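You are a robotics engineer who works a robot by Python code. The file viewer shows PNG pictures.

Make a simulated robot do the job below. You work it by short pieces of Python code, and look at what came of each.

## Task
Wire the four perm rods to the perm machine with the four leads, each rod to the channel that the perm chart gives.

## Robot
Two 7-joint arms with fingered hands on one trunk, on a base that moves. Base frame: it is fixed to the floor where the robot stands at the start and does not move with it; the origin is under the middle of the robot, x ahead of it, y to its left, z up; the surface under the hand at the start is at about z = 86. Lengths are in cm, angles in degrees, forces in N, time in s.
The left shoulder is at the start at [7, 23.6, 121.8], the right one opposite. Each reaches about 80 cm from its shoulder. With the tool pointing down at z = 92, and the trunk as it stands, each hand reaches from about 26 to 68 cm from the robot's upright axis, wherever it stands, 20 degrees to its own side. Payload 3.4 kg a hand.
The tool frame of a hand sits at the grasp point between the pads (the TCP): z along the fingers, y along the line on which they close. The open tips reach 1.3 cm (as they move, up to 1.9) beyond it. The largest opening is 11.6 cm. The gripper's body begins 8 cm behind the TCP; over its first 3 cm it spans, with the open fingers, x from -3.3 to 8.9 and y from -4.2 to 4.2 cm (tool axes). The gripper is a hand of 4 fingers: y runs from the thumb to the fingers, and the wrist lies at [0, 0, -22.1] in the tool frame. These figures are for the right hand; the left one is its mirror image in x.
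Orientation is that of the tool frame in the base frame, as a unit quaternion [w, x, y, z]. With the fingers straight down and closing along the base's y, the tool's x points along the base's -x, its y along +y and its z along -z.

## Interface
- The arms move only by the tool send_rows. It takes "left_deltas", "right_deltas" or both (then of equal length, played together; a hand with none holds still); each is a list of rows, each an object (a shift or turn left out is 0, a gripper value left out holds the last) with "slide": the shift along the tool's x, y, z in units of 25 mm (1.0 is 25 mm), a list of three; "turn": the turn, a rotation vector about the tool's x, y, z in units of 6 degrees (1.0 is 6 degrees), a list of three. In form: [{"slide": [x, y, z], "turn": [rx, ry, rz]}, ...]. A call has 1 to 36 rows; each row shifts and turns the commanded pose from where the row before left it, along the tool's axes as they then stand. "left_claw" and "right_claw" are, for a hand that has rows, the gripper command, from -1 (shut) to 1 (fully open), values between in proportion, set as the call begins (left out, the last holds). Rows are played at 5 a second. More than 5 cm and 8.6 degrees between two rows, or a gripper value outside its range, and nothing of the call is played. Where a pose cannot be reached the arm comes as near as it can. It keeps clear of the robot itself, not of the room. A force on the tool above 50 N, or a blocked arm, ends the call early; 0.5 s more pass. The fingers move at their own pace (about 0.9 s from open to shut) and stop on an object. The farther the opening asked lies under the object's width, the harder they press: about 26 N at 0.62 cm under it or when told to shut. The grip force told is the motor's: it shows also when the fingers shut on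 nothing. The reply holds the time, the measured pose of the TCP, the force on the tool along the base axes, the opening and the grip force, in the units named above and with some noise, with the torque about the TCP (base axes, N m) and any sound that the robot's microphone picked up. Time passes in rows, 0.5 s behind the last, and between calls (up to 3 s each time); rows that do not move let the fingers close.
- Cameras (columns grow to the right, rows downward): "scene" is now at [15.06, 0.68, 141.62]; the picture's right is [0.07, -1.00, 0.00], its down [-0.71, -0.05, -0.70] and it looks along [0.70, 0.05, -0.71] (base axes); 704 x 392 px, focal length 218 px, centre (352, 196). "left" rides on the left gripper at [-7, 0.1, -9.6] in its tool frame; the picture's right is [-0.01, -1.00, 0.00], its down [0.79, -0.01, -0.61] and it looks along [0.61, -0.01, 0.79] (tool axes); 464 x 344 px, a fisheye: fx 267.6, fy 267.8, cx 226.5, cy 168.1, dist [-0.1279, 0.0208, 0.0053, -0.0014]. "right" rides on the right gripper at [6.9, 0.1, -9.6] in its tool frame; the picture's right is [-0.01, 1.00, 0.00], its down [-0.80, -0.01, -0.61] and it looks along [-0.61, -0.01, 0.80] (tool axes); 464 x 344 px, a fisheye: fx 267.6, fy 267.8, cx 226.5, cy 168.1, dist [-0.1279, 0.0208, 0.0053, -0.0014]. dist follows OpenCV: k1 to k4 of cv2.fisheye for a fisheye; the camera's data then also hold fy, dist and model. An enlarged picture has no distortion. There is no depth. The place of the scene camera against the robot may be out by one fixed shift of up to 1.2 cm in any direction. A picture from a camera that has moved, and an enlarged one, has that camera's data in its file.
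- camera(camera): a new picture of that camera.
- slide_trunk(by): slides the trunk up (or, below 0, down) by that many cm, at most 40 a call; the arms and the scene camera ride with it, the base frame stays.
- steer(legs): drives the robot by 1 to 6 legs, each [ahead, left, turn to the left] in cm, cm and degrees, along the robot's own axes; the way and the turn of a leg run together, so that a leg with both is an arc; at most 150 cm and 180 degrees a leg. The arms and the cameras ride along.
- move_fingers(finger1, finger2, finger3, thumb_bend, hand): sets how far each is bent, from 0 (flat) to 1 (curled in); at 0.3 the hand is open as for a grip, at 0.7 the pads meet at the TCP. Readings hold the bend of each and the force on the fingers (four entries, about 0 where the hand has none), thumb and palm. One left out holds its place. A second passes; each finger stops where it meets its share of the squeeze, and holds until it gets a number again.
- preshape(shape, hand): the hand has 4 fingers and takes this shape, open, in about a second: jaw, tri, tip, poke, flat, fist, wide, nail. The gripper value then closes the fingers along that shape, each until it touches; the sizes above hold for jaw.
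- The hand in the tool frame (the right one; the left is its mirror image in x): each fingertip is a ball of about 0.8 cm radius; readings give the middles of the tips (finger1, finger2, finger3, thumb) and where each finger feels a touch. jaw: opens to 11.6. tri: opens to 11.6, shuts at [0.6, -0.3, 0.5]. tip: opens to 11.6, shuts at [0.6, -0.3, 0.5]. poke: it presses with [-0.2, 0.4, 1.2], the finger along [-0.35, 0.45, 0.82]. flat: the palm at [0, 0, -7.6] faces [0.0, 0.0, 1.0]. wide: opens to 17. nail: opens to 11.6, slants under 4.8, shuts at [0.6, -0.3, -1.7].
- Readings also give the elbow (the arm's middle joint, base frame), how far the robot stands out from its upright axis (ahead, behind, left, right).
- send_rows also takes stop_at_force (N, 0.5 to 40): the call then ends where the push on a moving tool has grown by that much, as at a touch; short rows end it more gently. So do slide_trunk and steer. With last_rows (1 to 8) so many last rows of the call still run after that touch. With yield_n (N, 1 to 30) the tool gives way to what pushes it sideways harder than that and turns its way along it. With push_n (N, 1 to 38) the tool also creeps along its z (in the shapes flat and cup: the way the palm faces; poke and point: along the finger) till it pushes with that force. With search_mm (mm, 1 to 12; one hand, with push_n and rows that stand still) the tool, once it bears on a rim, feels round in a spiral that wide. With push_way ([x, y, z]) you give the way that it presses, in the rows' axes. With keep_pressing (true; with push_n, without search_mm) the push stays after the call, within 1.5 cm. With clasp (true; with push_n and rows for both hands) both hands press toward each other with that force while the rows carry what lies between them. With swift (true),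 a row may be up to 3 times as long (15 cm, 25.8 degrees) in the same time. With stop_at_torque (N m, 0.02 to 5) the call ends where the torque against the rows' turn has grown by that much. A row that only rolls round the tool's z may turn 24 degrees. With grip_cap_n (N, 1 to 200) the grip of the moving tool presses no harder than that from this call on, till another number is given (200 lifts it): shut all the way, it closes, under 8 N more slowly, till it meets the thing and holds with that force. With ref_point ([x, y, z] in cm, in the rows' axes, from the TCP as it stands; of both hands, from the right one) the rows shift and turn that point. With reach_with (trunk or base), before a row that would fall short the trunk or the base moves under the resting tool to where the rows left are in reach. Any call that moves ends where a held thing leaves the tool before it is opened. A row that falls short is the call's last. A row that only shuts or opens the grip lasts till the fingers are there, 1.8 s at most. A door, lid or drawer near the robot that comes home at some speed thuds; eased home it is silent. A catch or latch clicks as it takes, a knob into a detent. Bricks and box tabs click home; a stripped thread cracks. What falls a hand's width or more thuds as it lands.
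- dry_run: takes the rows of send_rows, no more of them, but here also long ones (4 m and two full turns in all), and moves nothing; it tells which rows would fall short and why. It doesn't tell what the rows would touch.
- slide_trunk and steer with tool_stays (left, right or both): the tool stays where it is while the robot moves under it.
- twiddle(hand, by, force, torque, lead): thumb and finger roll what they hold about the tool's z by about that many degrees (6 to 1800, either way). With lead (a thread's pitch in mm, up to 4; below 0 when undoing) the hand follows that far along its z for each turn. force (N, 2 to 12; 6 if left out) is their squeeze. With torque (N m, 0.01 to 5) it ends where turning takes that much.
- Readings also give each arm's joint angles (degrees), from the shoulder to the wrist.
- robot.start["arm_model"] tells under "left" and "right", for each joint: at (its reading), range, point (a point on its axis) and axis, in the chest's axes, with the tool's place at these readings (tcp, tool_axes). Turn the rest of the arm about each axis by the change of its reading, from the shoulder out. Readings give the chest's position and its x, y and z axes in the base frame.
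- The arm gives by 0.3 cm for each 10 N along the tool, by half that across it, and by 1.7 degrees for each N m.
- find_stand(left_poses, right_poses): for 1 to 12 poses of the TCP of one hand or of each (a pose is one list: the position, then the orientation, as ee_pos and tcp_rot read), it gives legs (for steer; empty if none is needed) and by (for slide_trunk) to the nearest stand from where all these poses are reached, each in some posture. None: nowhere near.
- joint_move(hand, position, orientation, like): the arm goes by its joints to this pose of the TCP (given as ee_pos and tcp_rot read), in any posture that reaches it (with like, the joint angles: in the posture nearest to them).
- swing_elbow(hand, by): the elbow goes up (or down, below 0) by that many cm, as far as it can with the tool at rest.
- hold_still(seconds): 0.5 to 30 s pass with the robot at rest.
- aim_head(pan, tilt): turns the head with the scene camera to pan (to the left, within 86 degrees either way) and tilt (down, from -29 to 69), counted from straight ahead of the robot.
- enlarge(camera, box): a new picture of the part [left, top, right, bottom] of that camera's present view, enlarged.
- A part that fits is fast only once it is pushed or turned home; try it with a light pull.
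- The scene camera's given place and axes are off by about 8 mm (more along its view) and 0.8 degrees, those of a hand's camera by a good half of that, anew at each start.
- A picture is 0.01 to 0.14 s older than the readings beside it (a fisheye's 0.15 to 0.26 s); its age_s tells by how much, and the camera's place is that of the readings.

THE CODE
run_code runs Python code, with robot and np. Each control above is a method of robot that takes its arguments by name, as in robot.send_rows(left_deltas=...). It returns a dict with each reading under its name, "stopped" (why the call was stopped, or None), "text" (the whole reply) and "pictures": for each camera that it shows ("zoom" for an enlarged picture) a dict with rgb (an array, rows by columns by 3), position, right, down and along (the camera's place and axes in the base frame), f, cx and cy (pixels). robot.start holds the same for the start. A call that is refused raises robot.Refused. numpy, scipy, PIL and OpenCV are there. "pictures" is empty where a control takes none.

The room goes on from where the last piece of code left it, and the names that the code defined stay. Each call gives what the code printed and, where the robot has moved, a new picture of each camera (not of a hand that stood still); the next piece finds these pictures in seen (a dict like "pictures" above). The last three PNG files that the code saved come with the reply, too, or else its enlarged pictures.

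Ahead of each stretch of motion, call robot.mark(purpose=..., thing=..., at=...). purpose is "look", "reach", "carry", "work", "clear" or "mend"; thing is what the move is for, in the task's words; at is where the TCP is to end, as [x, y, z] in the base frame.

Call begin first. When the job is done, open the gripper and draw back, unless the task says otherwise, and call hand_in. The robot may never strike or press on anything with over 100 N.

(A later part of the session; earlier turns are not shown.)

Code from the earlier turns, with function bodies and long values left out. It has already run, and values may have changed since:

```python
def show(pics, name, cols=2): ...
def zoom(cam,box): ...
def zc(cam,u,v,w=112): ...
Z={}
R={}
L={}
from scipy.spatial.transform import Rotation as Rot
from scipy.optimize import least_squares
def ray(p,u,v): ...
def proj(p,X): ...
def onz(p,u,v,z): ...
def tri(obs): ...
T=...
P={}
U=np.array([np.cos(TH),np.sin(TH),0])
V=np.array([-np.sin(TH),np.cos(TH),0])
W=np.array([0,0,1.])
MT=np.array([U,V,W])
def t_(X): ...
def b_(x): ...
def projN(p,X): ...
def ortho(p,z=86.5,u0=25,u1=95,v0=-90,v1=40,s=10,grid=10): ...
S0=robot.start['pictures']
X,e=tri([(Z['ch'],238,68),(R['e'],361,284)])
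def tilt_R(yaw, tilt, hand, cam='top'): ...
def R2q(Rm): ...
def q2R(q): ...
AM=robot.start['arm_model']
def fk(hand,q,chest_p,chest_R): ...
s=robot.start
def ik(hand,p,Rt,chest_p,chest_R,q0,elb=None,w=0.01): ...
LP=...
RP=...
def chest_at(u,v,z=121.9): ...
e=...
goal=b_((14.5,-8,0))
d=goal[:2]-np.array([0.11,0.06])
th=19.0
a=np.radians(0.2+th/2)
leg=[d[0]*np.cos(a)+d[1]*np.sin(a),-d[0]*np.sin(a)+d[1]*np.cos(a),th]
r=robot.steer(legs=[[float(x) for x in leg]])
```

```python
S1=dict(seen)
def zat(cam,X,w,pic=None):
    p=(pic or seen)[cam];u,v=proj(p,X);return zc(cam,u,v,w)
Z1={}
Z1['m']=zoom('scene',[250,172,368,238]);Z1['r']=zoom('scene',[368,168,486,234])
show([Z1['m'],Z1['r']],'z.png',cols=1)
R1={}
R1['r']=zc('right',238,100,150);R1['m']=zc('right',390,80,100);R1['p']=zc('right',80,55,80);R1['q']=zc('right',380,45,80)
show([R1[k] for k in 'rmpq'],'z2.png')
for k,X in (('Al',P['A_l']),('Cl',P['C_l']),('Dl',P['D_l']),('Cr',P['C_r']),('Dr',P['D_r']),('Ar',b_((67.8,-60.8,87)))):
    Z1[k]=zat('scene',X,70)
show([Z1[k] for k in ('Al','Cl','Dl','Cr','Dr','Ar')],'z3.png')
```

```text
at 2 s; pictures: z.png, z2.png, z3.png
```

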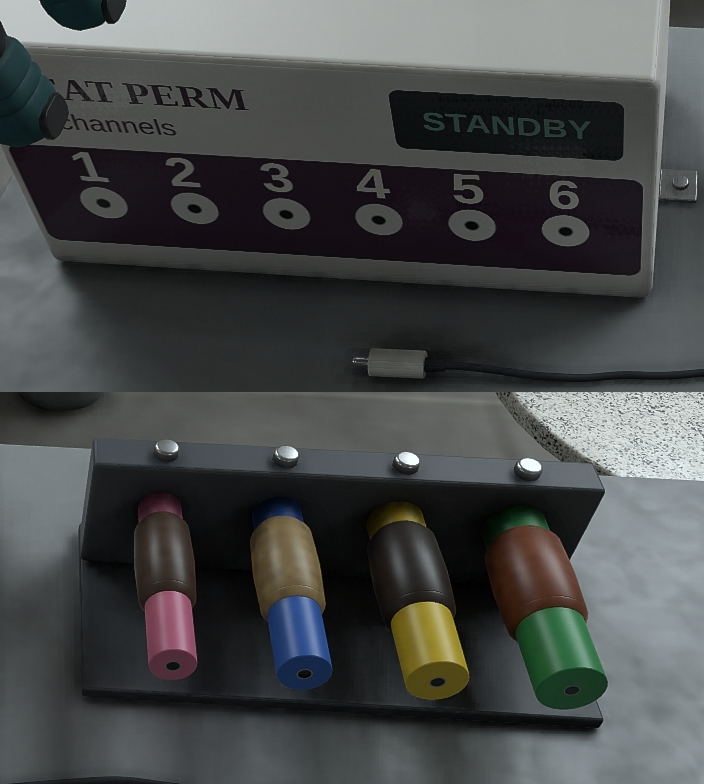

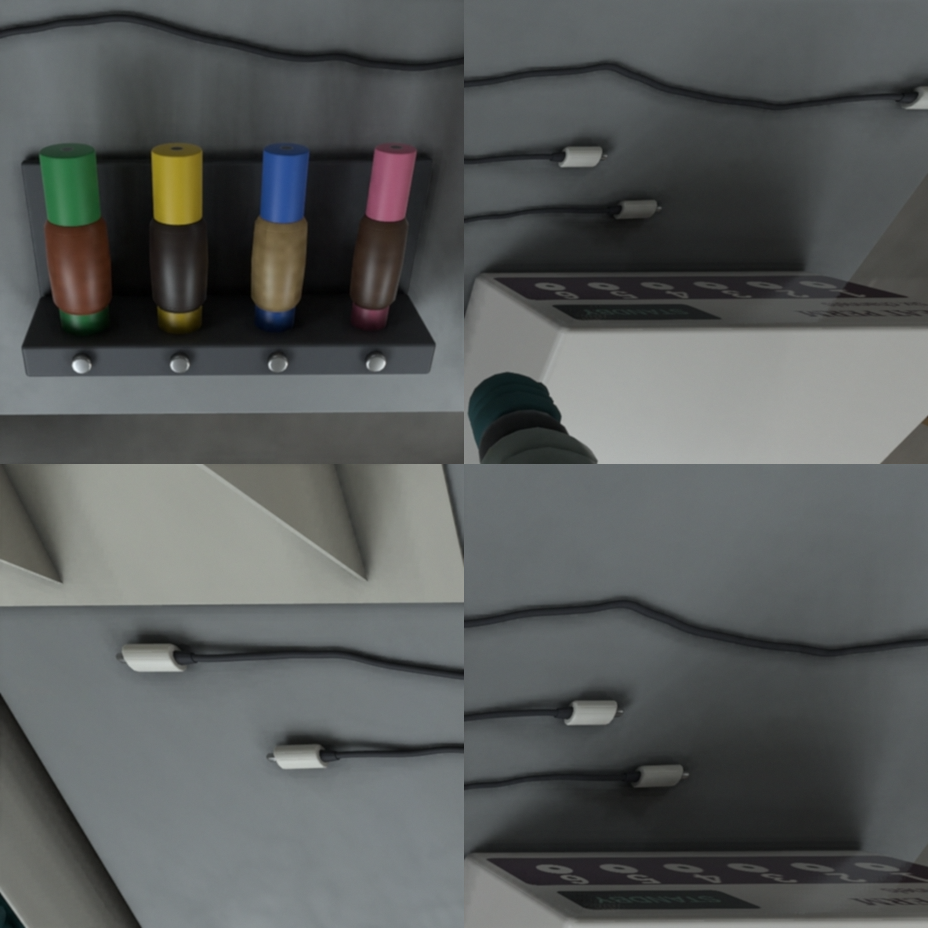

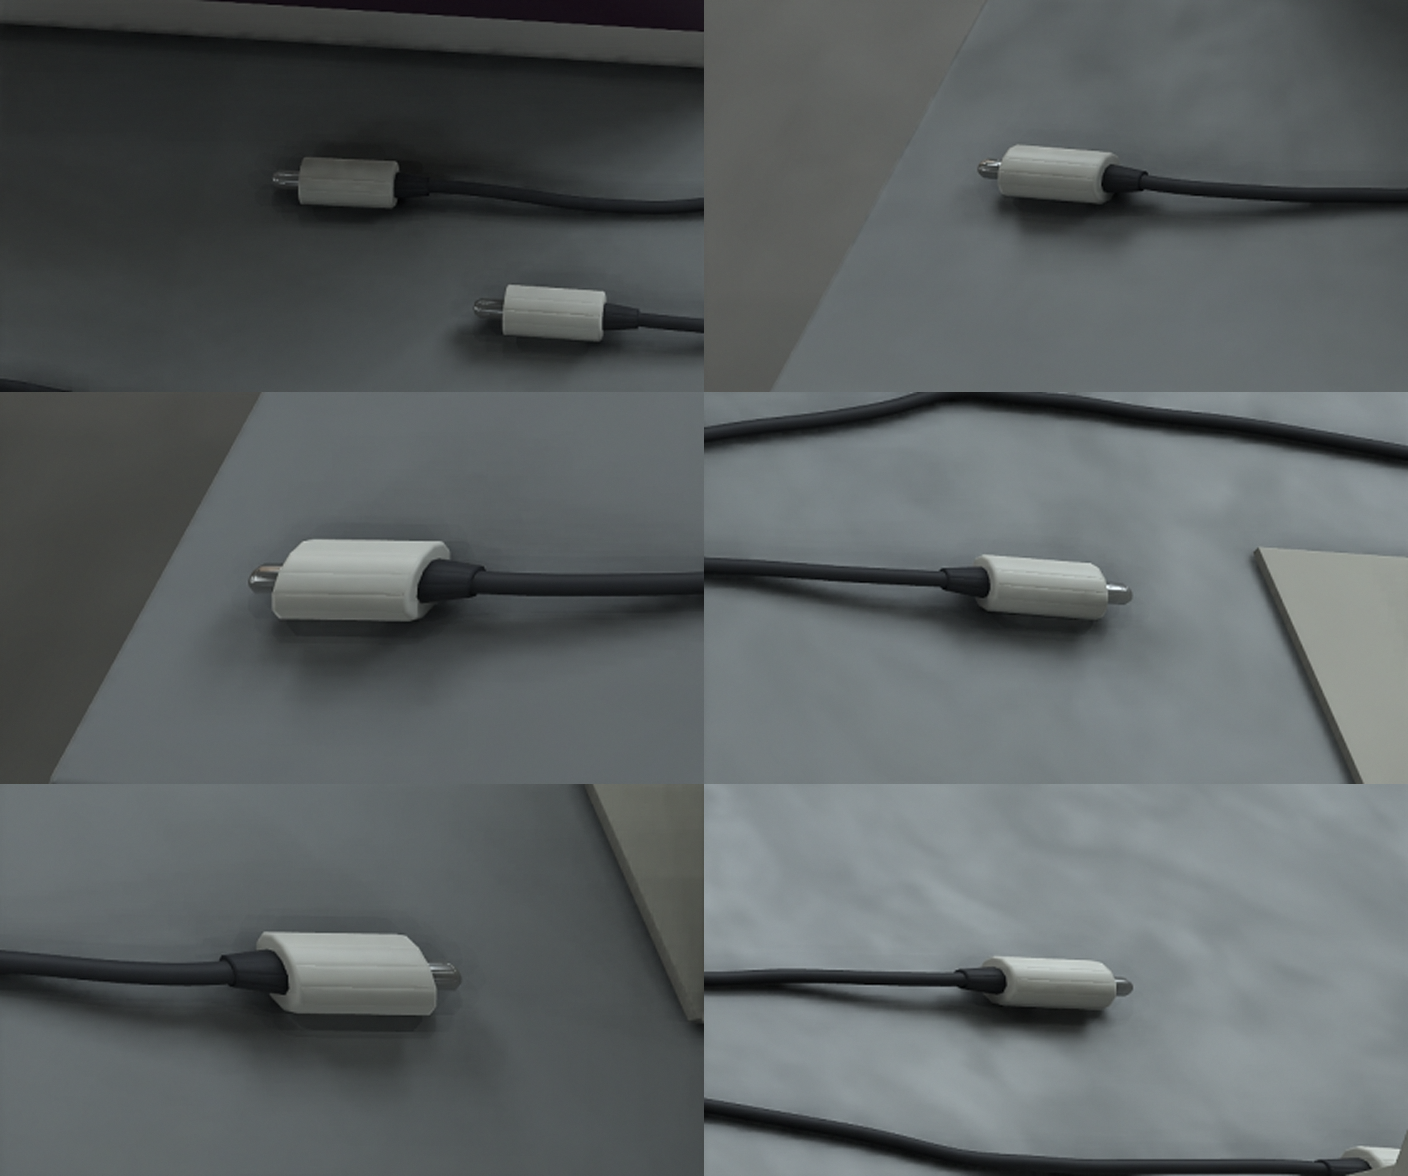

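```python
L1={}
L1['Dl']=zat('left',P['D_l'],70);L1['Dr']=zat('left',P['D_r'],60);L1['Cr']=zat('left',P['C_r'],50);L1['Cl']=zc('left',150,25,70)
show([L1[k] for k in ('Dl','Dr','Cr','Cl')],'z.png')
```

```text
Traceback (most recent call last):
  File "code10", line 3, in <module>
    L1['Dl']=zat('left',P['D_l'],70);L1['Dr']=zat('left',P['D_r'],60);L1['Cr']=zat('left',P['C_r'],50);L1['Cl']=zc('left',150,25,70)
                                                                               ~~~^^^^^^^^^^^^^^^^^^^^
  File "code9", line 4, in zat
    p=(pic or seen)[cam];u,v=proj(p,X);return zc(cam,u,v,w)
                                              ~~^^^^^^^^^^^
  File "code2", line 15, in zc
    return zoom(cam,[u-w/2,v-h/2,u+w/2,v+h/2])
  File "code2", line 12, in zoom
    return robot.enlarge(camera=cam,box=[int(round(b)) for b in box])['pictures']['zoom']
           ~~~~~~~~~~~~~^^^^^^^^^^^^^^^^^^^^^^^^^^^^^^^^^^^^^^^^^^^^^
Refused: 470 is not a number from 0 to 464
at 2 s; pictures: 039_zoom.png, 040_zoom.png
```

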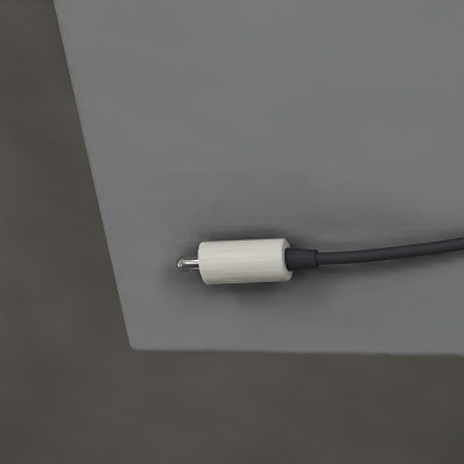

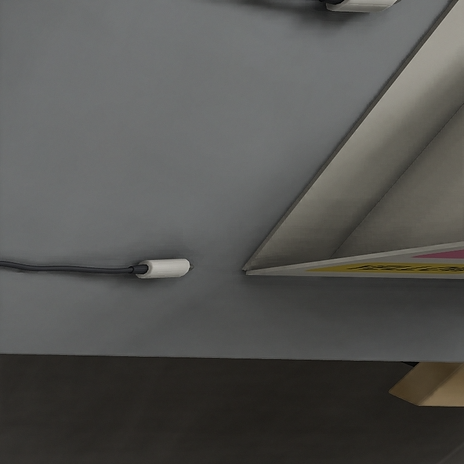

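```python
def zc(cam,u,v,w=112):
    Wd,Ht=(704,392) if cam=='scene' else (464,344)
    h=w*392/704 if cam=='scene' else w
    u=np.clip(u,w/2,Wd-w/2);v=np.clip(v,h/2,Ht-h/2)
    p=zoom(cam,[u-w/2,v-h/2,u+w/2,v+h/2]);p['cam']=cam;return p
for D,c in ((Z,'scene'),(Z1,'scene'),(R,'right'),(R1,'right'),(L,'left'),(L1,'left')):
    for p in D.values(): p['cam']=c
OBS={k:list(v) for k,v in T.items() if not k.startswith('mach')}
def add(k,p,u,v): OBS.setdefault(k,[]).append((p,u,v))
for k,uv in dict(s1=(104,203),s2=(194.5,208.5),s3=(286.5,214),s4=(378.5,219.5),s5=(472,225.5),s6=(565.5,231),A_l=(397,363)).items(): add(k,Z1['m'],*uv)
add('s3',R['b'],277,221);add('pink',Z['r'],218,258);add('bolt_p',Z['r'],172,103);add('bolt_b',Z['r'],265,89);add('A_r',Z['d'],481,67)
for k,uv in dict(pink=(173,274),blue=(304,282),yellow=(437,290),green=(572,298.5),bolt_p=(166,57),bolt_b=(286,64),bolt_y=(406,70),bolt_g=(528,76)).items(): add(k,Z1['r'],*uv)
for k,uv in dict(green=(69,150),yellow=(177,149),blue=(286,149),pink=(395,149),bolt_g=(81.5,365),bolt_y=(180,364.5),bolt_b=(277,363),bolt_p=(375,362)).items(): add(k,R1['r'],*uv)
for k,uv in dict(B_l=(127,249),A_l=(195,312),s6=(92,405),s5=(157,405),s4=(221,404),s3=(285,404),s2=(349,403),s1=(413,403)).items(): add(k,R1['q'],*uv)
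add('A_r',R1['p'],299,292)
add('A_l',Z1['Al'],349,182);add('B_l',Z1['Al'],554,313);add('C_l',Z1['Cl'],353,174);add('D_l',Z1['Dl'],359,188);add('C_r',Z1['Cr'],338,195);add('D_r',Z1['Dr'],347,190);add('A_r',Z1['Ar'],348,200)
add('D_l',L1['Dl'],246,261);add('D_r',L1['Dr'],163,268);add('chart_bl',Z1['Cr'],1258-704,548-392)
CE={c:np.zeros(6) for c in('scene','left','right')}
def cor(p,ce=None):
    e=(ce or CE)[p['cam']];B=np.stack([p['right'],p['down'],p['along']],1)
    B2=B@Rot.from_rotvec(np.radians(e[3:])).as_matrix()
    q=dict(p);q['position']=p['position']+B@e[:3];q['right'],q['down'],q['along']=B2.T;return q
def bundle(extra=None,verbose=True):
    global CE,P
    ks=[k for k in OBS if len(OBS[k])>1];cams=['scene','left','right']
    x0=np.concatenate([np.concatenate([CE[c] for c in cams])]+[tri([(cor(p),u,v) for p,u,v in OBS[k]])[0] for k in ks])
    sg={'scene':np.array([.6,.6,.9,.6,.6,.6]),'left':np.array([.3,.3,.4,.35,.35,.35]),'right':np.array([.3,.3,.4,.35,.35,.35])}
    def f(x):
        ce={c:x[6*i:6*i+6] for i,c in enumerate(cams)};res=[ce[c]/sg[c] for c in cams];cache={}
        Pp={k:x[18+3*j:21+3*j] for j,k in enumerate(ks)}
        for k in ks:
            for p,u,v in OBS[k]:
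                if id(p) not in cache: cache[id(p)]=cor(p,ce)
                o,d=ray(cache[id(p)],u,v);D=Pp[k]-o
                res.append(np.cross(D,d)/(0.03+0.0012*np.linalg.norm(D)))
        if extra: res.append(extra(Pp,ce))
        return np.concatenate(res)
    o=least_squares(f,x0,loss='soft_l1')
    CE={c:o.x[6*i:6*i+6] for i,c in enumerate(cams)}
    sd=np.sqrt(np.diag(np.linalg.inv(o.jac.T@o.jac)))
    for j,k in enumerate(ks):
        P[k]=o.x[18+3*j:21+3*j]
        if verbose: print(k,t_(P[k]),'sd',sd[18+3*j:21+3*j],'res',np.array([np.linalg.norm(np.cross(P[k]-ray(cor(p),u,v)[0],ray(cor(p),u,v)[1])) for p,u,v in OBS[k]]))
    print(CE)
bundle()
```

```text
A_l [65.69  6.08 87.93] sd [0.26 0.21 0.46] res [0.09 0.07 0.04 0.09 0.07]
B_l [61.86 -0.47 87.69] sd [0.26 0.22 0.45] res [0.06 0.02 0.02 0.07]
C_l [58.09 25.86 87.93] sd [0.22 0.28 0.59] res [0.04 0.16 0.01 0.15]
D_l [36.56 26.45 87.86] sd [0.13 0.2  0.54] res [0.14 0.14 0.04 0.08]
C_r [ 57.5  -39.89  87.16] sd [0.41 0.37 0.45] res [0.02 0.03 0.03]
D_r [ 40.61 -39.27  86.97] sd [0.34 0.37 0.42] res [0.05 0.06 0.22 0.08 0.38]
s6 [71.07 -1.94 92.46] sd [0.29 0.24 0.42] res [0.06 0.09 0.05 0.08]
s5 [71.05  2.77 92.52] sd [0.28 0.23 0.43] res [0.04 0.1  0.05 0.15]
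s4 [71.03  7.51 92.59] sd [0.27 0.23 0.45] res [0.07 0.08 0.06 0.1 ]
s2 [70.99 16.94 92.71] sd [0.25 0.24 0.47] res [0.06 0.06 0.09 0.07]
s1 [71.   21.65 92.77] sd [0.25 0.25 0.48] res [0.07 0.06 0.12 0.09]
green [ 71.1  -36.69  92.12] sd [0.41 0.36 0.41] res [0.04 0.08 0.03 0.07]
yellow [ 71.12 -30.28  92.11] sd [0.38 0.33 0.4 ] res [0.06 0.06 0.05 0.04]
blue [ 71.17 -23.83  92.13] sd [0.36 0.3  0.4 ] res [0.07 0.04 0.05 0.04]
bolt_g [ 83.76 -36.78  95.44] sd [0.47 0.37 0.42] res [0.02 0.04 0.04 0.01]
bolt_y [ 83.82 -30.3   95.42] sd [0.44 0.34 0.41] res [0.01 0.02 0.04 0.01]
rack_fr [ 73.08 -40.5   87.38] sd [0.54 0.39 0.53] res [0.03 0.02]
chart_fl [ 40.49 -46.45  86.4 ] sd [0.37 0.42 0.44] res [0.08 0.04 0.03]
chart_bl [ 59.27 -46.31  86.68] sd [0.46 0.41 0.48] res [0.04 0.03 0.02]
s3 [71.   12.16 92.72] sd [0.26 0.26 0.47] res [0.03 0.09 0.1 ]
pink [ 71.21 -17.36  92.12] sd [0.34 0.28 0.41] res [0.04 0.02 0.03]
bolt_p [ 83.78 -17.38  95.5 ] sd [0.4  0.3  0.41] res [0.04 0.04 0.02]
bolt_b [ 83.77 -23.88  95.46] sd [0.43 0.32 0.42] res [0.02 0.01 0.01]
A_r [ 67.23 -59.72  87.23] sd [0.5  0.5  0.47] res [0.06 0.05 0.06]
{'scene': array([-0.19,  0.03, -0.09, -0.21, -0.18, -0.09]), 'left': array([ 0.16,  0.27, -0.  ,  0.06,  0.19, -0.28]), 'right': array([-0.07, -0.13,  0.13,  0.1 ,  0.8 ,  0.37])}
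at 2 s; pictures: none, as the robot has not moved
```

```python
PL=['A_l','B_l','C_l','D_l','C_r','D_r','A_r'];SK=['s1','s2','s3','s4','s5','s6'];RD=['pink','blue','yellow','green']
def lev(Pp,ce):
    r=[]
    for g in (PL,SK,RD,['bolt_p','bolt_b','bolt_y','bolt_g']):
        z=np.array([Pp[k][2] for k in g]);r.append((z-z.mean())/0.03)
    return np.concatenate(r)
bundle(lev)
for k,pts in dict(Dl=[(248,186),(279,187),(434,189),(483,191)],Cr=[(428,203),(402,200),(278,190),(240,187)],Al=[(273,180),(299,181),(397,184),(430,185)]).items():
    X=np.array([t_(onz(cor(Z1[k]),u,v,P['D_l'][2])) for u,v in pts]);print(k,X[:,:2].ravel(),np.linalg.norm(np.diff(X,axis=0),axis=1))
p=cor(Z1['Dl']);print('dia',80/p['f']*((P['D_l']-p['position'])@p['along']))
```

```text
A_l [66.01  6.04 87.29] sd [0.23 0.19 0.38] res [0.02 0.04 0.09 0.19 0.12]
B_l [62.06 -0.63 87.29] sd [0.23 0.2  0.38] res [0.07 0.03 0.04 0.08]
C_l [58.3  25.89 87.29] sd [0.17 0.19 0.38] res [0.07 0.15 0.02 0.13]
D_l [36.52 26.43 87.29] sd [0.13 0.16 0.38] res [0.13 0.14 0.06 0.12]
C_r [ 57.55 -40.19  87.29] sd [0.36 0.33 0.38] res [0.08 0.05 0.03]
D_r [ 40.59 -39.48  87.28] sd [0.32 0.34 0.38] res [0.14 0.17 0.29 0.12 0.25]
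s6 [71.27 -2.1  92.21] sd [0.26 0.22 0.37] res [0.1  0.13 0.05 0.08]
s5 [71.26  2.64 92.21] sd [0.25 0.21 0.37] res [0.08 0.15 0.05 0.15]
s4 [71.26  7.43 92.21] sd [0.24 0.2  0.37] res [0.09 0.12 0.07 0.11]
s2 [71.25 16.96 92.21] sd [0.22 0.2  0.37] res [0.06 0.08 0.1  0.1 ]
s1 [71.28 21.72 92.21] sd [0.22 0.21 0.38] res [0.07 0.07 0.12 0.11]
green [ 71.32 -37.01  92.01] sd [0.37 0.33 0.37] res [0.05 0.08 0.05 0.09]
yellow [ 71.33 -30.56  92.01] sd [0.34 0.3  0.37] res [0.06 0.07 0.03 0.05]
blue [ 71.36 -24.08  92.01] sd [0.32 0.28 0.37] res [0.07 0.06 0.03 0.03]
bolt_g [ 84.06 -37.07  95.38] sd [0.42 0.34 0.37] res [0.01 0.03 0.02 0.01]
bolt_y [ 84.06 -30.55  95.38] sd [0.39 0.32 0.37] res [0.04 0.01 0.03 0.01]
rack_fr [ 73.34 -40.86  87.28] sd [0.51 0.35 0.52] res [0.04 0.02]
chart_fl [ 40.53 -46.78  86.53] sd [0.34 0.38 0.42] res [0.05 0.02 0.03]
chart_bl [ 59.42 -46.69  86.67] sd [0.42 0.37 0.47] res [0.04 0.03 0.01]
s3 [71.28 12.16 92.21] sd [0.23 0.21 0.37] res [0.06 0.09 0.14]
pink [ 71.38 -17.58  92.01] sd [0.3  0.26 0.37] res [0.07 0.01 0.03]
bolt_p [ 84.03 -17.57  95.38] sd [0.35 0.28 0.37] res [0.07 0.06 0.02]
bolt_b [ 84.02 -24.09  95.38] sd [0.37 0.3  0.37] res [0.04 0.02 0.01]
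A_r [ 67.44 -60.13  87.29] sd [0.46 0.47 0.38] res [0.06 0.06 0.07]
{'scene': array([-0.19,  0.21, -0.16, -0.06, -0.03, -0.36]), 'left': array([ 0.17,  0.21, -0.08,  0.1 ,  0.37, -0.11]), 'right': array([-0.06, -0.15,  0.09, -0.16,  0.51,  0.17])}
Dl [36.44 28.75 36.47 28.1  36.67 24.86 36.71 23.83] [0.65 3.24 1.04]
Cr [ 57.48 -42.42  57.51 -41.77  57.55 -38.64  57.56 -37.67] [0.65 3.14 0.97]
Al [66.01  8.24 66.03  7.46 66.15  4.52 66.19  3.54] [0.78 2.94 0.99]
dia 1.6660180384464363
at 2 s; pictures: none, as the robot has not moved
```

```python
robot.mark(purpose='reach',thing='left plug of a lead',at=[float(x) for x in P['C_l']])
r=robot.preshape(shape='tip',hand='left');print(r['text']);last=r
```

```text
clock: 2.6
left_ee_pos: [42.85, 28.88, 123.06]
left_tcp_rot: [-0.001, -0.168, 0.986, -0.001]
left_wrist_force: [0.5, 0.4, -0.5]
left_wrist_torque: [0.02, 0.03, -0.03]
left_width: 11.57
left_grip_force: 0.0
left_shape: tip
left_bend: [0.3, 0.3, 0.3, 0.3]
left_finger forces: [0.0, 0.0, 0.0, 0.0, 0.0, 0.1]
left_fingertips: [[-1.87, 6.63, 0.49], [1.96, 6.61, 0.55], [1.97, -6.59, 0.56], [-1.9, -6.57, 0.45]]
left_joint angles: [119.2, 56.0, -77.7, 113.2, -58.0, 115.2, -23.5]
left_elbow: [22.52, 46.7, 130.96]
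right_ee_pos: [73.17, -6.3, 126.16]
right_tcp_rot: [-0.002, -0.168, 0.986, 0.0]
right_wrist_force: [-0.2, -0.3, -0.4]
right_wrist_torque: [0.01, 0.04, 0.0]
right_width: 11.59
right_grip_force: 0.1
right_shape: jaw
right_bend: [0.3, 0.3, 0.3, 0.3]
right_finger forces: [0.0, 0.0, 0.1, 0.0, 0.0, 0.0]
right_fingertips: [[1.98, 6.6, 0.52], [-1.9, 6.66, 0.47], [-1.89, -6.64, 0.48], [1.93, -6.6, 0.48]]
right_joint angles: [121.2, 31.0, -91.1, 62.0, -72.3, 115.4, 124.8]
right_elbow: [54.71, -26.5, 134.64]
trunk travel left (down, up): [-72.5, 21.5]
robot x, y, heading: [16.11, -3.23, 19.1]
stands out: [57.6, 26.3, 51.6, 41.6]
chest position: [16.79, -2.67, 121.94]
chest axes: [[0.9439, 0.3303, -0.0031], [-0.3303, 0.9439, -0.0002], [0.0029, 0.0012, 1.0]]
head pan, tilt: [3.8, 45.2]
at 3 s; pictures: scene, right, left
```

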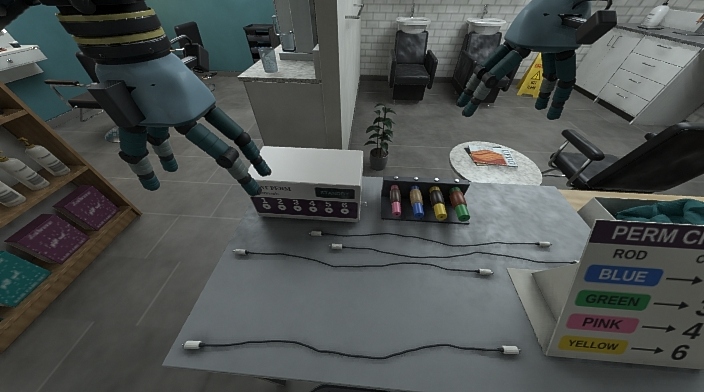

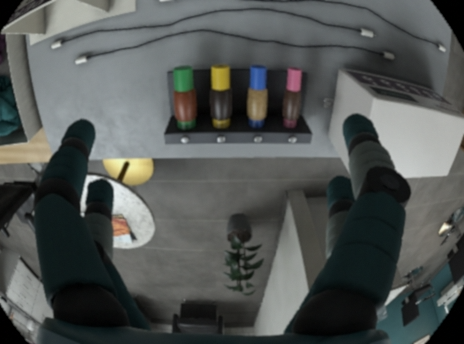

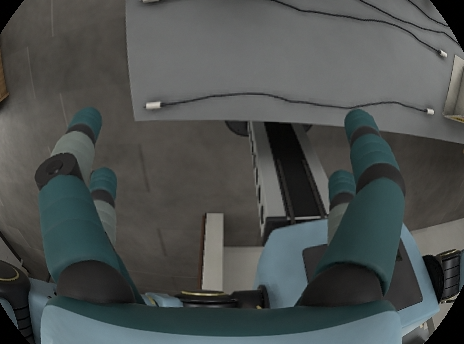

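```python
from scipy.spatial.transform import Slerp
from scipy.interpolate import PchipInterpolator, CubicSpline
def pose(h,r=None):
    r=r or last
    return np.array(r[h+'_ee_pos'],float),q2R(r[h+'_tcp_rot'])
def sample(wps,n=None,vmax=3.6,wmax=7.0,nmin=2):
    ps=np.array([w[0] for w in wps]);rs=Rot.from_matrix(np.array([w[1] for w in wps]))
    c=[max(np.linalg.norm(ps[i+1]-ps[i])/vmax,np.degrees((rs[i+1]*rs[i].inv()).magnitude())/wmax,1e-3) for i in range(len(wps)-1)]
    t=np.concatenate([[0],np.cumsum(c)])
    if n is None: n=max(nmin,int(np.ceil(t[-1]*1.2+1)))
    k=np.arange(n)+.5;w=np.minimum(1,np.minimum(k,n-k)/2.0);s=np.concatenate([[0],np.cumsum(w)]);s=s/s[-1]*t[-1];s[-1]=t[-1]
    pp=PchipInterpolator(t,ps)(s);rr=Slerp(t,rs)(np.clip(s,0,t[-1])).as_matrix()
    return list(zip(pp,rr))
def torows(seq):
    rows=[]
    for (p0,R0),(p1,R1_) in zip(seq[:-1],seq[1:]):
        rows.append({'slide':[float(x) for x in R0.T@(p1-p0)/2.5],'turn':[float(x) for x in np.degrees(Rot.from_matrix(R0.T@R1_).as_rotvec())/6]})
    return rows
def plan(tg,**k):
    seqs={h:[pose(h)]+w for h,w in tg.items()}
    n=k.pop('n',None) or max(len(sample(w,**k))-1 for w in seqs.values())
    return {h+'_deltas':torows(sample(w,n=n,**k)) for h,w in seqs.items()}
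def brief(r,hands=('left','right')):
    print('t',r['clock'],'stopped',r['stopped'])
    for h in hands:
        p,Rm=pose(h,r)
        print(h,'tcp',t_(p),'z',t_(Rm[:,2]).round(3),'y',t_(Rm[:,1]).round(3),'F',t_(r[h+'_wrist_force']),'T',t_(r[h+'_wrist_torque']),'w',r[h+'_width'],'grip',r[h+'_grip_force'])
        print('   tips',r[h+'_fingertips'],'ff',r[h+'_finger forces'],'bend',r[h+'_bend']);print('   q',r[h+'_joint angles'],'elbow',t_(r[h+'_elbow']))
    std=('ee_pos','tcp_rot','wrist_force','wrist_torque','width','grip_force','shape','bend','finger forces','fingertips','joint angles','elbow')
    for l in r['text'].split('\n'):
        kk=l.split(':')[0]
        if not(kk.replace('left_','').replace('right_','') in std or kk in('clock','trunk travel left (down, up)','robot x, y, heading','stands out','chest axes','head pan, tilt')): print('  |',l)
def send(d,hands=None,**kw):
    global last
    r=robot.send_rows(**d,**kw);last=r
    brief(r,hands or [k[:-7] for k in d]);return r
def mark(p,thing,at): robot.mark(purpose=p,thing=thing,at=[round(float(x),1) for x in at])
def claw(w): return float(np.clip(w/5.8-1,-1,1))
Rt=tilt_R(90,35,'left')
pt=P['B_l']-Rt[:,2]*9
d=plan({'left':[(pt,Rt)]});print(len(d['left_deltas']),t_(pt))
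print(robot.dry_run(**d)['text'])
```

```text
18 [62.06 -5.79 94.66]
every row is in reach
left fingertips at the last pose, as now bent (base frame): [[53.5, 14.4, 95.4], [54.5, 11.5, 93.2], [67.0, 15.8, 93.3], [65.9, 18.8, 95.5]]
at 3 s; pictures: scene
```

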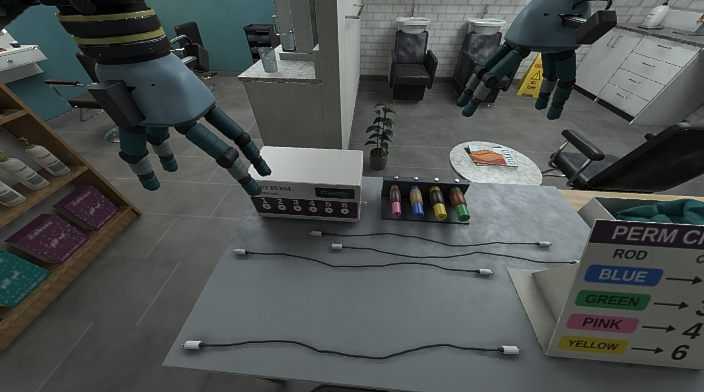

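```python
mark('reach','left plug of the lead for blue / channel 1',pt)
r=send(d,left_claw=claw(3.4))
```

```text
t 6.9 stopped None
left tcp [61.97 -5.89 94.54] z [-0.    0.57 -0.82] y [-1.   -0.01  0.  ] F [ 0.44 -0.58 -0.7 ] T [0.01 0.03 0.02] w 3.33 grip 0.0
   tips [[-1.92, 2.51, 0.52], [1.96, 2.46, 0.46], [1.89, -2.47, 0.6], [-1.92, -2.48, 0.61]] ff [0.0, 0.0, 0.0, 0.1, 0.1, 0.0] bend [0.58, 0.58, 0.58, 0.59]
   q [95.6, -13.8, -118.3, 57.6, -82.2, 100.6, 67.4] elbow [ 47.39   6.5  122.96]
  | left joints allow a turn about the tool's z of: [230.0, -100.0]
  | chest position: [16.73, -2.92, 121.95]
at 7 s; pictures: scene, left
```

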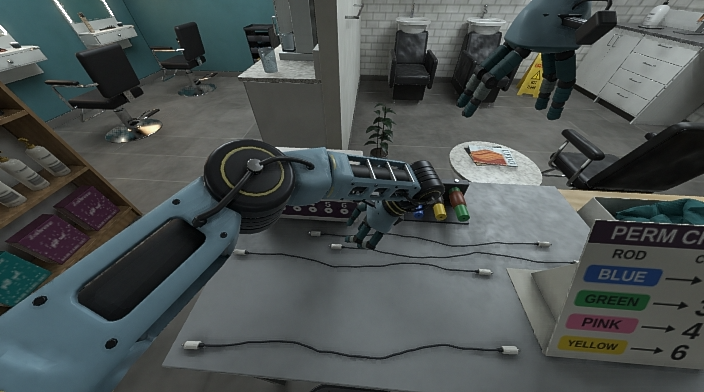

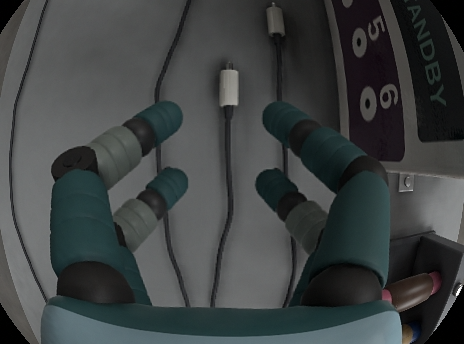

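```python
S2=dict(seen);S2['left']['cam']='left'
L2={}
L2['f']=zc('left',230,140,130);L2['m']=zc('left',375,85,150);L2['k']=zc('left',100,170,160);L2['k2']=zc('left',340,170,160)
show([L2[k] for k in ('f','m','k','k2')],'z.png')
Z2={'h':zc('scene',380,215,118)}
show([Z2['h']],'z2.png',cols=1)
p,Rm=pose('left')
print(Rm.T@(seen['left']['position']-p),Rm.T@seen['left']['along'])
print(t_(L2['f']['position']),t_(seen['left']['position']))
```

```text
[-7.    0.16 -9.59] [ 0.61 -0.01  0.79]
[ 61.82  -5.63 106.41] [ 61.82  -5.63 106.41]
at 7 s; pictures: z.png, z2.png
```

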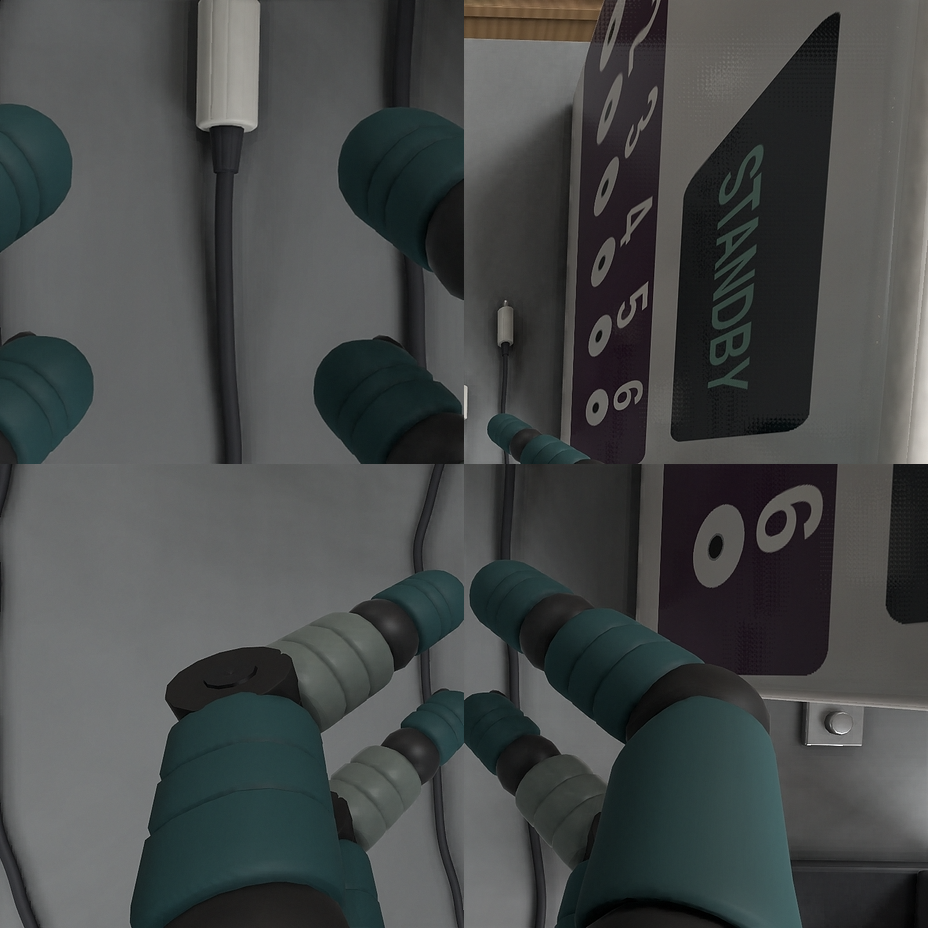

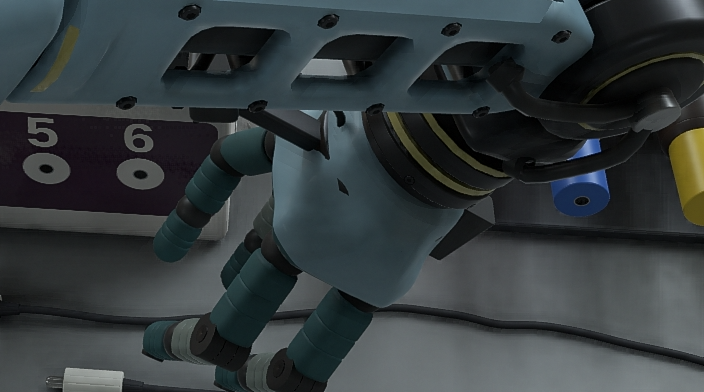

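```python
def ontool(pic,u,v,h,xval,r=None,ax=0):
    p,Rm=pose(h,r);o,d=ray(cor(pic),u,v);o=Rm.T@(o-p);d=Rm.T@d
    return o+d*(xval-o[ax])/d[ax]
for nm,pic,u,v in [('tip1',L2['k'],428,604-464),('dip1',L2['k'],388,633-464),('knuckle1',L2['k'],232,680-464),('kn1 outer',L2['k'],166,695-464),('tipT',L2['k2'],503-464,594-464),('dipT',L2['k2'],555-464,630-464),('knT',L2['k2'],697-464,722-464),('knT outer',L2['k2'],768-464,722-464),('tip1 inner',L2['f'],72,160),('tipT inner',L2['f'],338,165)]:
    print(nm,ontool(pic,u,v,'left',-1.9))
for nm,pic,u,v in [('tip2 inner',L2['f'],93,385),('tip3 inner',L2['f'],314,390)]:
    print(nm,ontool(pic,u,v,'left',1.9))
cp=np.array(last['chest position']);cR=np.array(last['chest axes']).T
print(t_(cp))
def up_R(yaw,h,cam='rear'): return tilt_R(yaw,0,h,'top' if cam=='front' else 'under')
for dz in (0,8):
  print('dz',dz)
  for h,cam,q0,lst in (('left','rear',[70,20,-100,80,70,-80,30],[((62.2,-3,87.8),90),((62,3.6,87.8),90),((58.3,23.5,87.8),90),((36.5,24,87.8),90),((67.4,21.7,92.7),0),((67.4,-2.1,92.7),0)]),
     ('right','front',[70,20,-100,80,-100,80,-20],[((40.6,-37,87.8),-90),((57.5,-38,87.8),-90),((67,-38,87.8),-90),((67.4,-37,92.7),0),((67.4,-17.6,92.7),0)]),
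     ('right','rear',[70,20,-100,80,70,-80,30],[((40.6,-37,87.8),-90),((57.5,-38,87.8),-90),((67,-38,87.8),-90),((67.4,-37,92.7),0),((67.4,-17.6,92.7),0)])):
    for p,y in lst:
        q,e,pts=ik(h,b_(p),up_R(y,h,cam),cp+dz*W,cR,np.array(q0,float),elb=118+dz)
        print(h,cam,p,y,q.round(0),round(e,2),'elbow',t_(pts[3]).round(0))
```

```text
tip1 [-1.9   2.64  0.17]
dip1 [-1.9   3.22 -1.22]
knuckle1 [-1.9   5.62 -2.97]
kn1 outer [-1.9   6.53 -3.43]
tipT [-1.9  -2.42  0.33]
dipT [-1.9  -3.19 -1.23]
knT [-1.9  -4.68 -3.99]
knT outer [-1.9  -5.79 -3.98]
tip1 inner [-1.9   1.72  0.46]
tipT inner [-1.9  -1.68  0.38]
tip2 inner [1.9  1.73 0.5 ]
tip3 inner [ 1.9  -1.67  0.41]
[ 14.84  -8.26 121.95]
dz 0
left rear (62.2, -3, 87.8) 90 [  83.   21. -102.   86.   84.  -75.   66.] 0.0 elbow [ 48.  23. 118.]
left rear (62, 3.6, 87.8) 90 [  82.   33. -101.   93.   82.  -75.   62.] 0.0 elbow [ 46.  28. 118.]
left rear (58.3, 23.5, 87.8) 90 [ 72.  68. -90. 105.  79. -76.  39.] 0.0 elbow [ 34.  40. 118.]
left rear (36.5, 24, 87.8) 90 [ 105.  111. -137.  144.   61.  -76.   39.] 1.99 elbow [ 14.  42. 118.]
left rear (67.4, 21.7, 92.7) 0 [ 77.  52. -84.  83.  83. -85. -58.] 0.0 elbow [ 40.  35. 118.]
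left rear (67.4, -2.1, 92.7) 0 [ 82.  18. -91.  74.  83. -85. -34.] 0.0 elbow [ 48.  21. 118.]
right front (40.6, -37, 87.8) -90 [ 116.   94. -147.  144. -117.   74.   54.] 0.36 elbow [ 22. -59. 119.]
right front (57.5, -38, 87.8) -90 [  73.   67.  -92.  109. -102.   76.   43.] 0.0 elbow [ 34. -56. 118.]
right front (67, -38, 87.8) -90 [ 79.  51. -96.  82. -95.  75.  32.] 0.0 elbow [ 41. -51. 118.]
right front (67.4, -37, 92.7) 0 [ 78.  51. -85.  84. -97.  85. -57.] 0.0 elbow [ 41. -51. 118.]
right front (67.4, -17.6, 92.7) 0 [ 81.  24. -90.  78. -97.  85. -36.] 0.0 elbow [ 47. -40. 118.]
right rear (40.6, -37, 87.8) -90 [ 116.   94. -147.  144.   63.  -74.   54.] 0.37 elbow [ 22. -59. 119.]
right rear (57.5, -38, 87.8) -90 [ 73.  67. -92. 109.  78. -76.  43.] 0.0 elbow [ 34. -56. 118.]
right rear (67, -38, 87.8) -90 [ 79.  51. -96.  82.  85. -75.  32.] 0.0 elbow [ 41. -51. 118.]
right rear (67.4, -37, 92.7) 0 [ 78.  51. -85.  84.  83. -85. -57.] 0.0 elbow [ 41. -51. 118.]
right rear (67.4, -17.6, 92.7) 0 [ 81.  24. -90.  78.  83. -85. -36.] 0.0 elbow [ 47. -40. 118.]
dz 8
left rear (62.2, -3, 87.8) 90 [  85.   13. -121.   76.   92.  -58.   64.] 0.0 elbow [ 48.  19. 126.]
left rear (62, 3.6, 87.8) 90 [  84.   25. -119.   84.   87.  -58.   61.] 0.0 elbow [ 47.  25. 126.]
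left rear (58.3, 23.5, 87.8) 90 [  79.   60. -113.   97.   80.  -59.   40.] 0.0 elbow [ 37.  38. 126.]
left rear (36.5, 24, 87.8) 90 [  96.   97. -147.  137.   47.  -59.   53.] 0.04 elbow [ 20.  43. 127.]
left rear (67.4, 21.7, 92.7) 0 [  81.   47. -104.   77.   88.  -69.  -59.] 0.0 elbow [ 42.  34. 126.]
left rear (67.4, -2.1, 92.7) 0 [  84.   13. -110.   67.   93.  -68.  -36.] 0.0 elbow [ 48.  19. 126.]
right front (40.6, -37, 87.8) -90 [  58.   83. -104.  134. -129.   62.   62.] 0.0 elbow [ 26. -59. 126.]
right front (57.5, -38, 87.8) -90 [  80.   60. -114.  100. -102.   59.   45.] 0.0 elbow [ 37. -54. 126.]
right front (67, -38, 87.8) -90 [  83.   42. -118.   72.  -85.   58.   30.] 0.0 elbow [ 43. -48. 126.]
right front (67.4, -37, 92.7) 0 [  81.   46. -104.   78.  -92.   69.  -57.] 0.0 elbow [ 42. -50. 126.]
right front (67.4, -17.6, 92.7) 0 [  84.   19. -109.   71.  -89.   68.  -37.] 0.0 elbow [ 48. -38. 126.]
right rear (40.6, -37, 87.8) -90 [  58.   83. -104.  134.   51.  -61.   62.] 0.0 elbow [ 26. -59. 126.]
right rear (57.5, -38, 87.8) -90 [  80.   60. -114.  100.   78.  -59.   45.] 0.0 elbow [ 37. -54. 126.]
right rear (67, -38, 87.8) -90 [  83.   42. -118.   72.   95.  -58.   30.] 0.0 elbow [ 43. -48. 126.]
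right rear (67.4, -37, 92.7) 0 [  81.   47. -104.   78.   88.  -69.  -57.] 0.0 elbow [ 42. -50. 126.]
right rear (67.4, -17.6, 92.7) 0 [  84.   19. -109.   71.   91.  -68.  -37.] 0.0 elbow [ 48. -38. 126.]
at 7 s; pictures: none, as the robot has not moved
```

```python
q0=np.array(last['left_joint angles'])
def sweep(h,q0,q1,cp,cR,n=11):
    p0=fk(h,q0,cp,cR)[0];p1=fk(h,q1,cp,cR)[0]
    for s in np.linspace(0,1,n):
        p,Rm,pts=fk(h,q0+(q1-q0)*s,cp,cR)
        d=p1-p0;tt=np.clip((p-p0)@d/(d@d),0,1)
        print('%.1f'%s,'tcp',t_(p).round(0),'dev %.1f'%np.linalg.norm(p-p0-tt*d),'wrist',t_(pts[5]).round(0),'elbow',t_(pts[3]).round(0))
for dz,end,elb in ((10,(62,-3,104),130),(10,(62,-3,100),128),(10,(58,-3,104),135)):
    q1,e,pts=ik('left',b_(end),up_R(90,'left'),cp+dz*W,cR,np.array([85,13,-121,76,92,-58,64.]),elb=elb)
    print(dz,end,q1,e);sweep('left',q0,q1,cp+dz*W,cR)
```

```text
10 (62, -3, 104) [ 86.27  23.35 -95.46  90.13  86.54 -82.99  67.06] 0.00013484544132837435
0.0 tcp [ 62.  -6. 105.] dev 0.0 wrist [ 62. -19. 123.] elbow [ 47.   6. 133.]
0.1 tcp [ 58. -14. 101.] dev 9.3 wrist [ 62. -17. 123.] elbow [ 48.   8. 133.]
0.2 tcp [ 55. -22. 103.] dev 17.5 wrist [ 62. -16. 123.] elbow [ 48.  10. 133.]
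0.3 tcp [ 56. -29. 108.] dev 23.9 wrist [ 62. -14. 123.] elbow [ 49.  11. 132.]
0.4 tcp [ 60. -33. 114.] dev 28.0 wrist [ 62. -13. 123.] elbow [ 49.  13. 132.]
0.5 tcp [ 67. -32. 117.] dev 29.3 wrist [ 63. -11. 124.] elbow [ 49.  15. 132.]
0.6 tcp [ 74. -28. 118.] dev 27.9 wrist [ 63. -10. 124.] elbow [ 49.  17. 131.]
0.7 tcp [ 77. -21. 114.] dev 23.8 wrist [ 63.  -8. 124.] elbow [ 49.  18. 131.]
0.8 tcp [ 76. -14. 109.] dev 17.3 wrist [ 62.  -6. 125.] elbow [ 49.  20. 131.]
0.9 tcp [ 70.  -8. 105.] dev 9.1 wrist [ 62.  -5. 126.] elbow [ 48.  22. 130.]
1.0 tcp [ 62.  -3. 104.] dev 0.0 wrist [ 62.  -3. 126.] elbow [ 48.  24. 130.]
10 (62, -3, 100) [ 82.1   22.41 -97.21  87.93  82.96 -79.5   66.53] 0.00013067698720013116
0.0 tcp [ 62.  -6. 105.] dev 0.0 wrist [ 62. -19. 123.] elbow [ 47.   6. 133.]
0.1 tcp [ 58. -13. 101.] dev 9.2 wrist [ 62. -17. 123.] elbow [ 48.   8. 133.]
0.2 tcp [ 55. -22. 102.] dev 17.3 wrist [ 62. -16. 122.] elbow [ 48.  10. 132.]
0.3 tcp [ 56. -28. 106.] dev 23.4 wrist [ 62. -14. 122.] elbow [ 49.  11. 132.]
0.4 tcp [ 60. -32. 112.] dev 27.1 wrist [ 62. -13. 122.] elbow [ 49.  13. 131.]
0.5 tcp [ 67. -32. 115.] dev 28.1 wrist [ 62. -11. 122.] elbow [ 49.  15. 131.]
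0.6 tcp [ 73. -28. 115.] dev 26.5 wrist [ 63. -10. 122.] elbow [ 49.  16. 130.]
0.7 tcp [ 77. -22. 111.] dev 22.5 wrist [ 62.  -8. 122.] elbow [ 49.  18. 129.]
0.8 tcp [ 76. -15. 106.] dev 16.6 wrist [ 62.  -6. 122.] elbow [ 48.  20. 129.]
0.9 tcp [ 70.  -8. 102.] dev 9.3 wrist [ 62.  -5. 122.] elbow [ 48.  22. 128.]
1.0 tcp [ 62.  -3. 100.] dev 0.0 wrist [ 62.  -3. 122.] elbow [ 48.  23. 128.]
10 (58, -3, 104) [  98.8    24.25 -109.94  100.74   95.12  -72.52   74.21] 0.0001359306836251125
0.0 tcp [ 62.  -6. 105.] dev 0.0 wrist [ 62. -19. 123.] elbow [ 47.   6. 133.]
0.1 tcp [ 57. -13. 102.] dev 8.5 wrist [ 62. -17. 123.] elbow [ 48.   8. 133.]
0.2 tcp [ 54. -20. 103.] dev 16.0 wrist [ 62. -15. 123.] elbow [ 48.  10. 134.]
0.3 tcp [ 54. -27. 107.] dev 22.0 wrist [ 62. -14. 123.] elbow [ 49.  12. 134.]
0.4 tcp [ 57. -31. 112.] dev 25.9 wrist [ 62. -12. 123.] elbow [ 49.  13. 134.]
0.5 tcp [ 63. -31. 115.] dev 27.2 wrist [ 61. -11. 124.] elbow [ 49.  15. 134.]
0.6 tcp [ 69. -28. 116.] dev 25.6 wrist [ 61.  -9. 124.] elbow [ 49.  17. 134.]
0.7 tcp [ 72. -22. 113.] dev 21.3 wrist [ 60.  -7. 125.] elbow [ 49.  19. 135.]
0.8 tcp [ 71. -16. 109.] dev 14.5 wrist [ 60.  -6. 125.] elbow [ 48.  21. 135.]
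0.9 tcp [ 66.  -9. 105.] dev 5.6 wrist [ 59.  -4. 126.] elbow [ 48.  22. 135.]
1.0 tcp [ 58.  -3. 104.] dev 0.0 wrist [ 58.  -3. 126.] elbow [ 47.  24. 135.]
at 7 s; pictures: none, as the robot has not moved
```

```python
end=b_((62,-2.9,100))
mark('reach','left plug of the lead for blue / channel 1',end)
r=robot.slide_trunk(by=10);last=r;brief(r,['left'])
cp=np.array(last['chest position']);cR=np.array(last['chest axes']).T
q0=np.array(last['left_joint angles'])
q1,e,pts=ik('left',end,up_R(90,'left'),cp,cR,np.array([85,13,-121,76,92,-58,64.]),elb=128)
qm=q0+(q1-q0)*0.68
pm,Rm_,_=fk('left',qm,cp,cR);print(qm,t_(pm))
fl=lambda a:[float(x) for x in a]
r=robot.joint_move(hand='left',position=fl(pm),orientation=fl(R2q(Rm_)),like=fl(qm));last=r;brief(r,['left'])
if r['stopped'] is None and r['left_joint angles'][5]<0:
    r=robot.joint_move(hand='left',position=fl(end),orientation=fl(R2q(up_R(90,'left'))),like=fl(q1));last=r;brief(r,['left'])
```

```text
t 8.8 stopped None
left tcp [ 62.06  -5.95 104.71] z [-0.    0.57 -0.82] y [-1. -0. -0.] F [0.54 0.02 0.9 ] T [ 0.02 -0.02 -0.01] w 3.33 grip 0.1
   tips [[-1.92, 2.51, 0.52], [1.96, 2.46, 0.46], [1.89, -2.47, 0.6], [-1.92, -2.48, 0.61]] ff [0.0, 0.0, 0.1, 0.0, 0.0, 0.0] bend [0.58, 0.58, 0.58, 0.59]
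   q [95.4, -13.6, -117.9, 57.8, -82.7, 100.9, 67.5] elbow [ 47.41   6.68 132.77]
  | chest position: [16.81, -2.81, 131.81]
[  86.58   11.01 -103.94   78.59   30.1   -21.76   67.  ] [ 76.11 -22.89 112.24]
t 12.0 stopped None
left tcp [ 76.09 -22.95 112.28] z [ 0.61 -0.66 -0.43] y [ 0.3  -0.31  0.9 ] F [ 0.41 -0.35  0.9 ] T [-0.   -0.01 -0.03] w 3.34 grip 0.1
   tips [[-1.92, 2.51, 0.52], [1.96, 2.46, 0.46], [1.89, -2.47, 0.6], [-1.92, -2.48, 0.61]] ff [0.1, 0.0, 0.1, 0.0, 0.0, 0.0] bend [0.58, 0.58, 0.58, 0.59]
   q [85.0, 11.5, -101.7, 79.3, 31.2, -23.3, 63.8] elbow [ 48.59  18.33 128.92]
  | chest position: [16.75, -2.86, 132.13]
t 13.6 stopped stopped (left hand): the force on the tool passed its limit at 54 N (the readings are from after the stop); the commanded pose is now the measured one
left tcp [ 65.95  -5.71 101.09] z [ 0.2  -0.12 -0.97] y [ 0.97 -0.1   0.21] F [-0.25  0.19 -0.7 ] T [-0.04  0.1  -0.02] w 4.12 grip 0.0
   tips [[-1.92, 2.87, 0.51], [1.92, 2.58, 0.42], [1.87, -2.86, 0.48], [-1.92, -2.88, 0.45]] ff [0.0, 0.1, 0.0, 0.0, 0.1, 0.1] bend [0.56, 0.58, 0.56, 0.56]
   q [82.9, 20.8, -96.7, 89.0, 74.4, -70.6, 64.7] elbow [ 47.81  22.49 127.62]
  | chest position: [16.21, -1.47, 131.52]
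  | stops so far: 1, the hardest at 54 N
  | stopped (left hand): the force on the tool passed its limit at 54 N (the readings are from after the stop); the commanded pose is now the measured one
at 14 s; hardest force stop 54 N; pictures: scene, right, left
```

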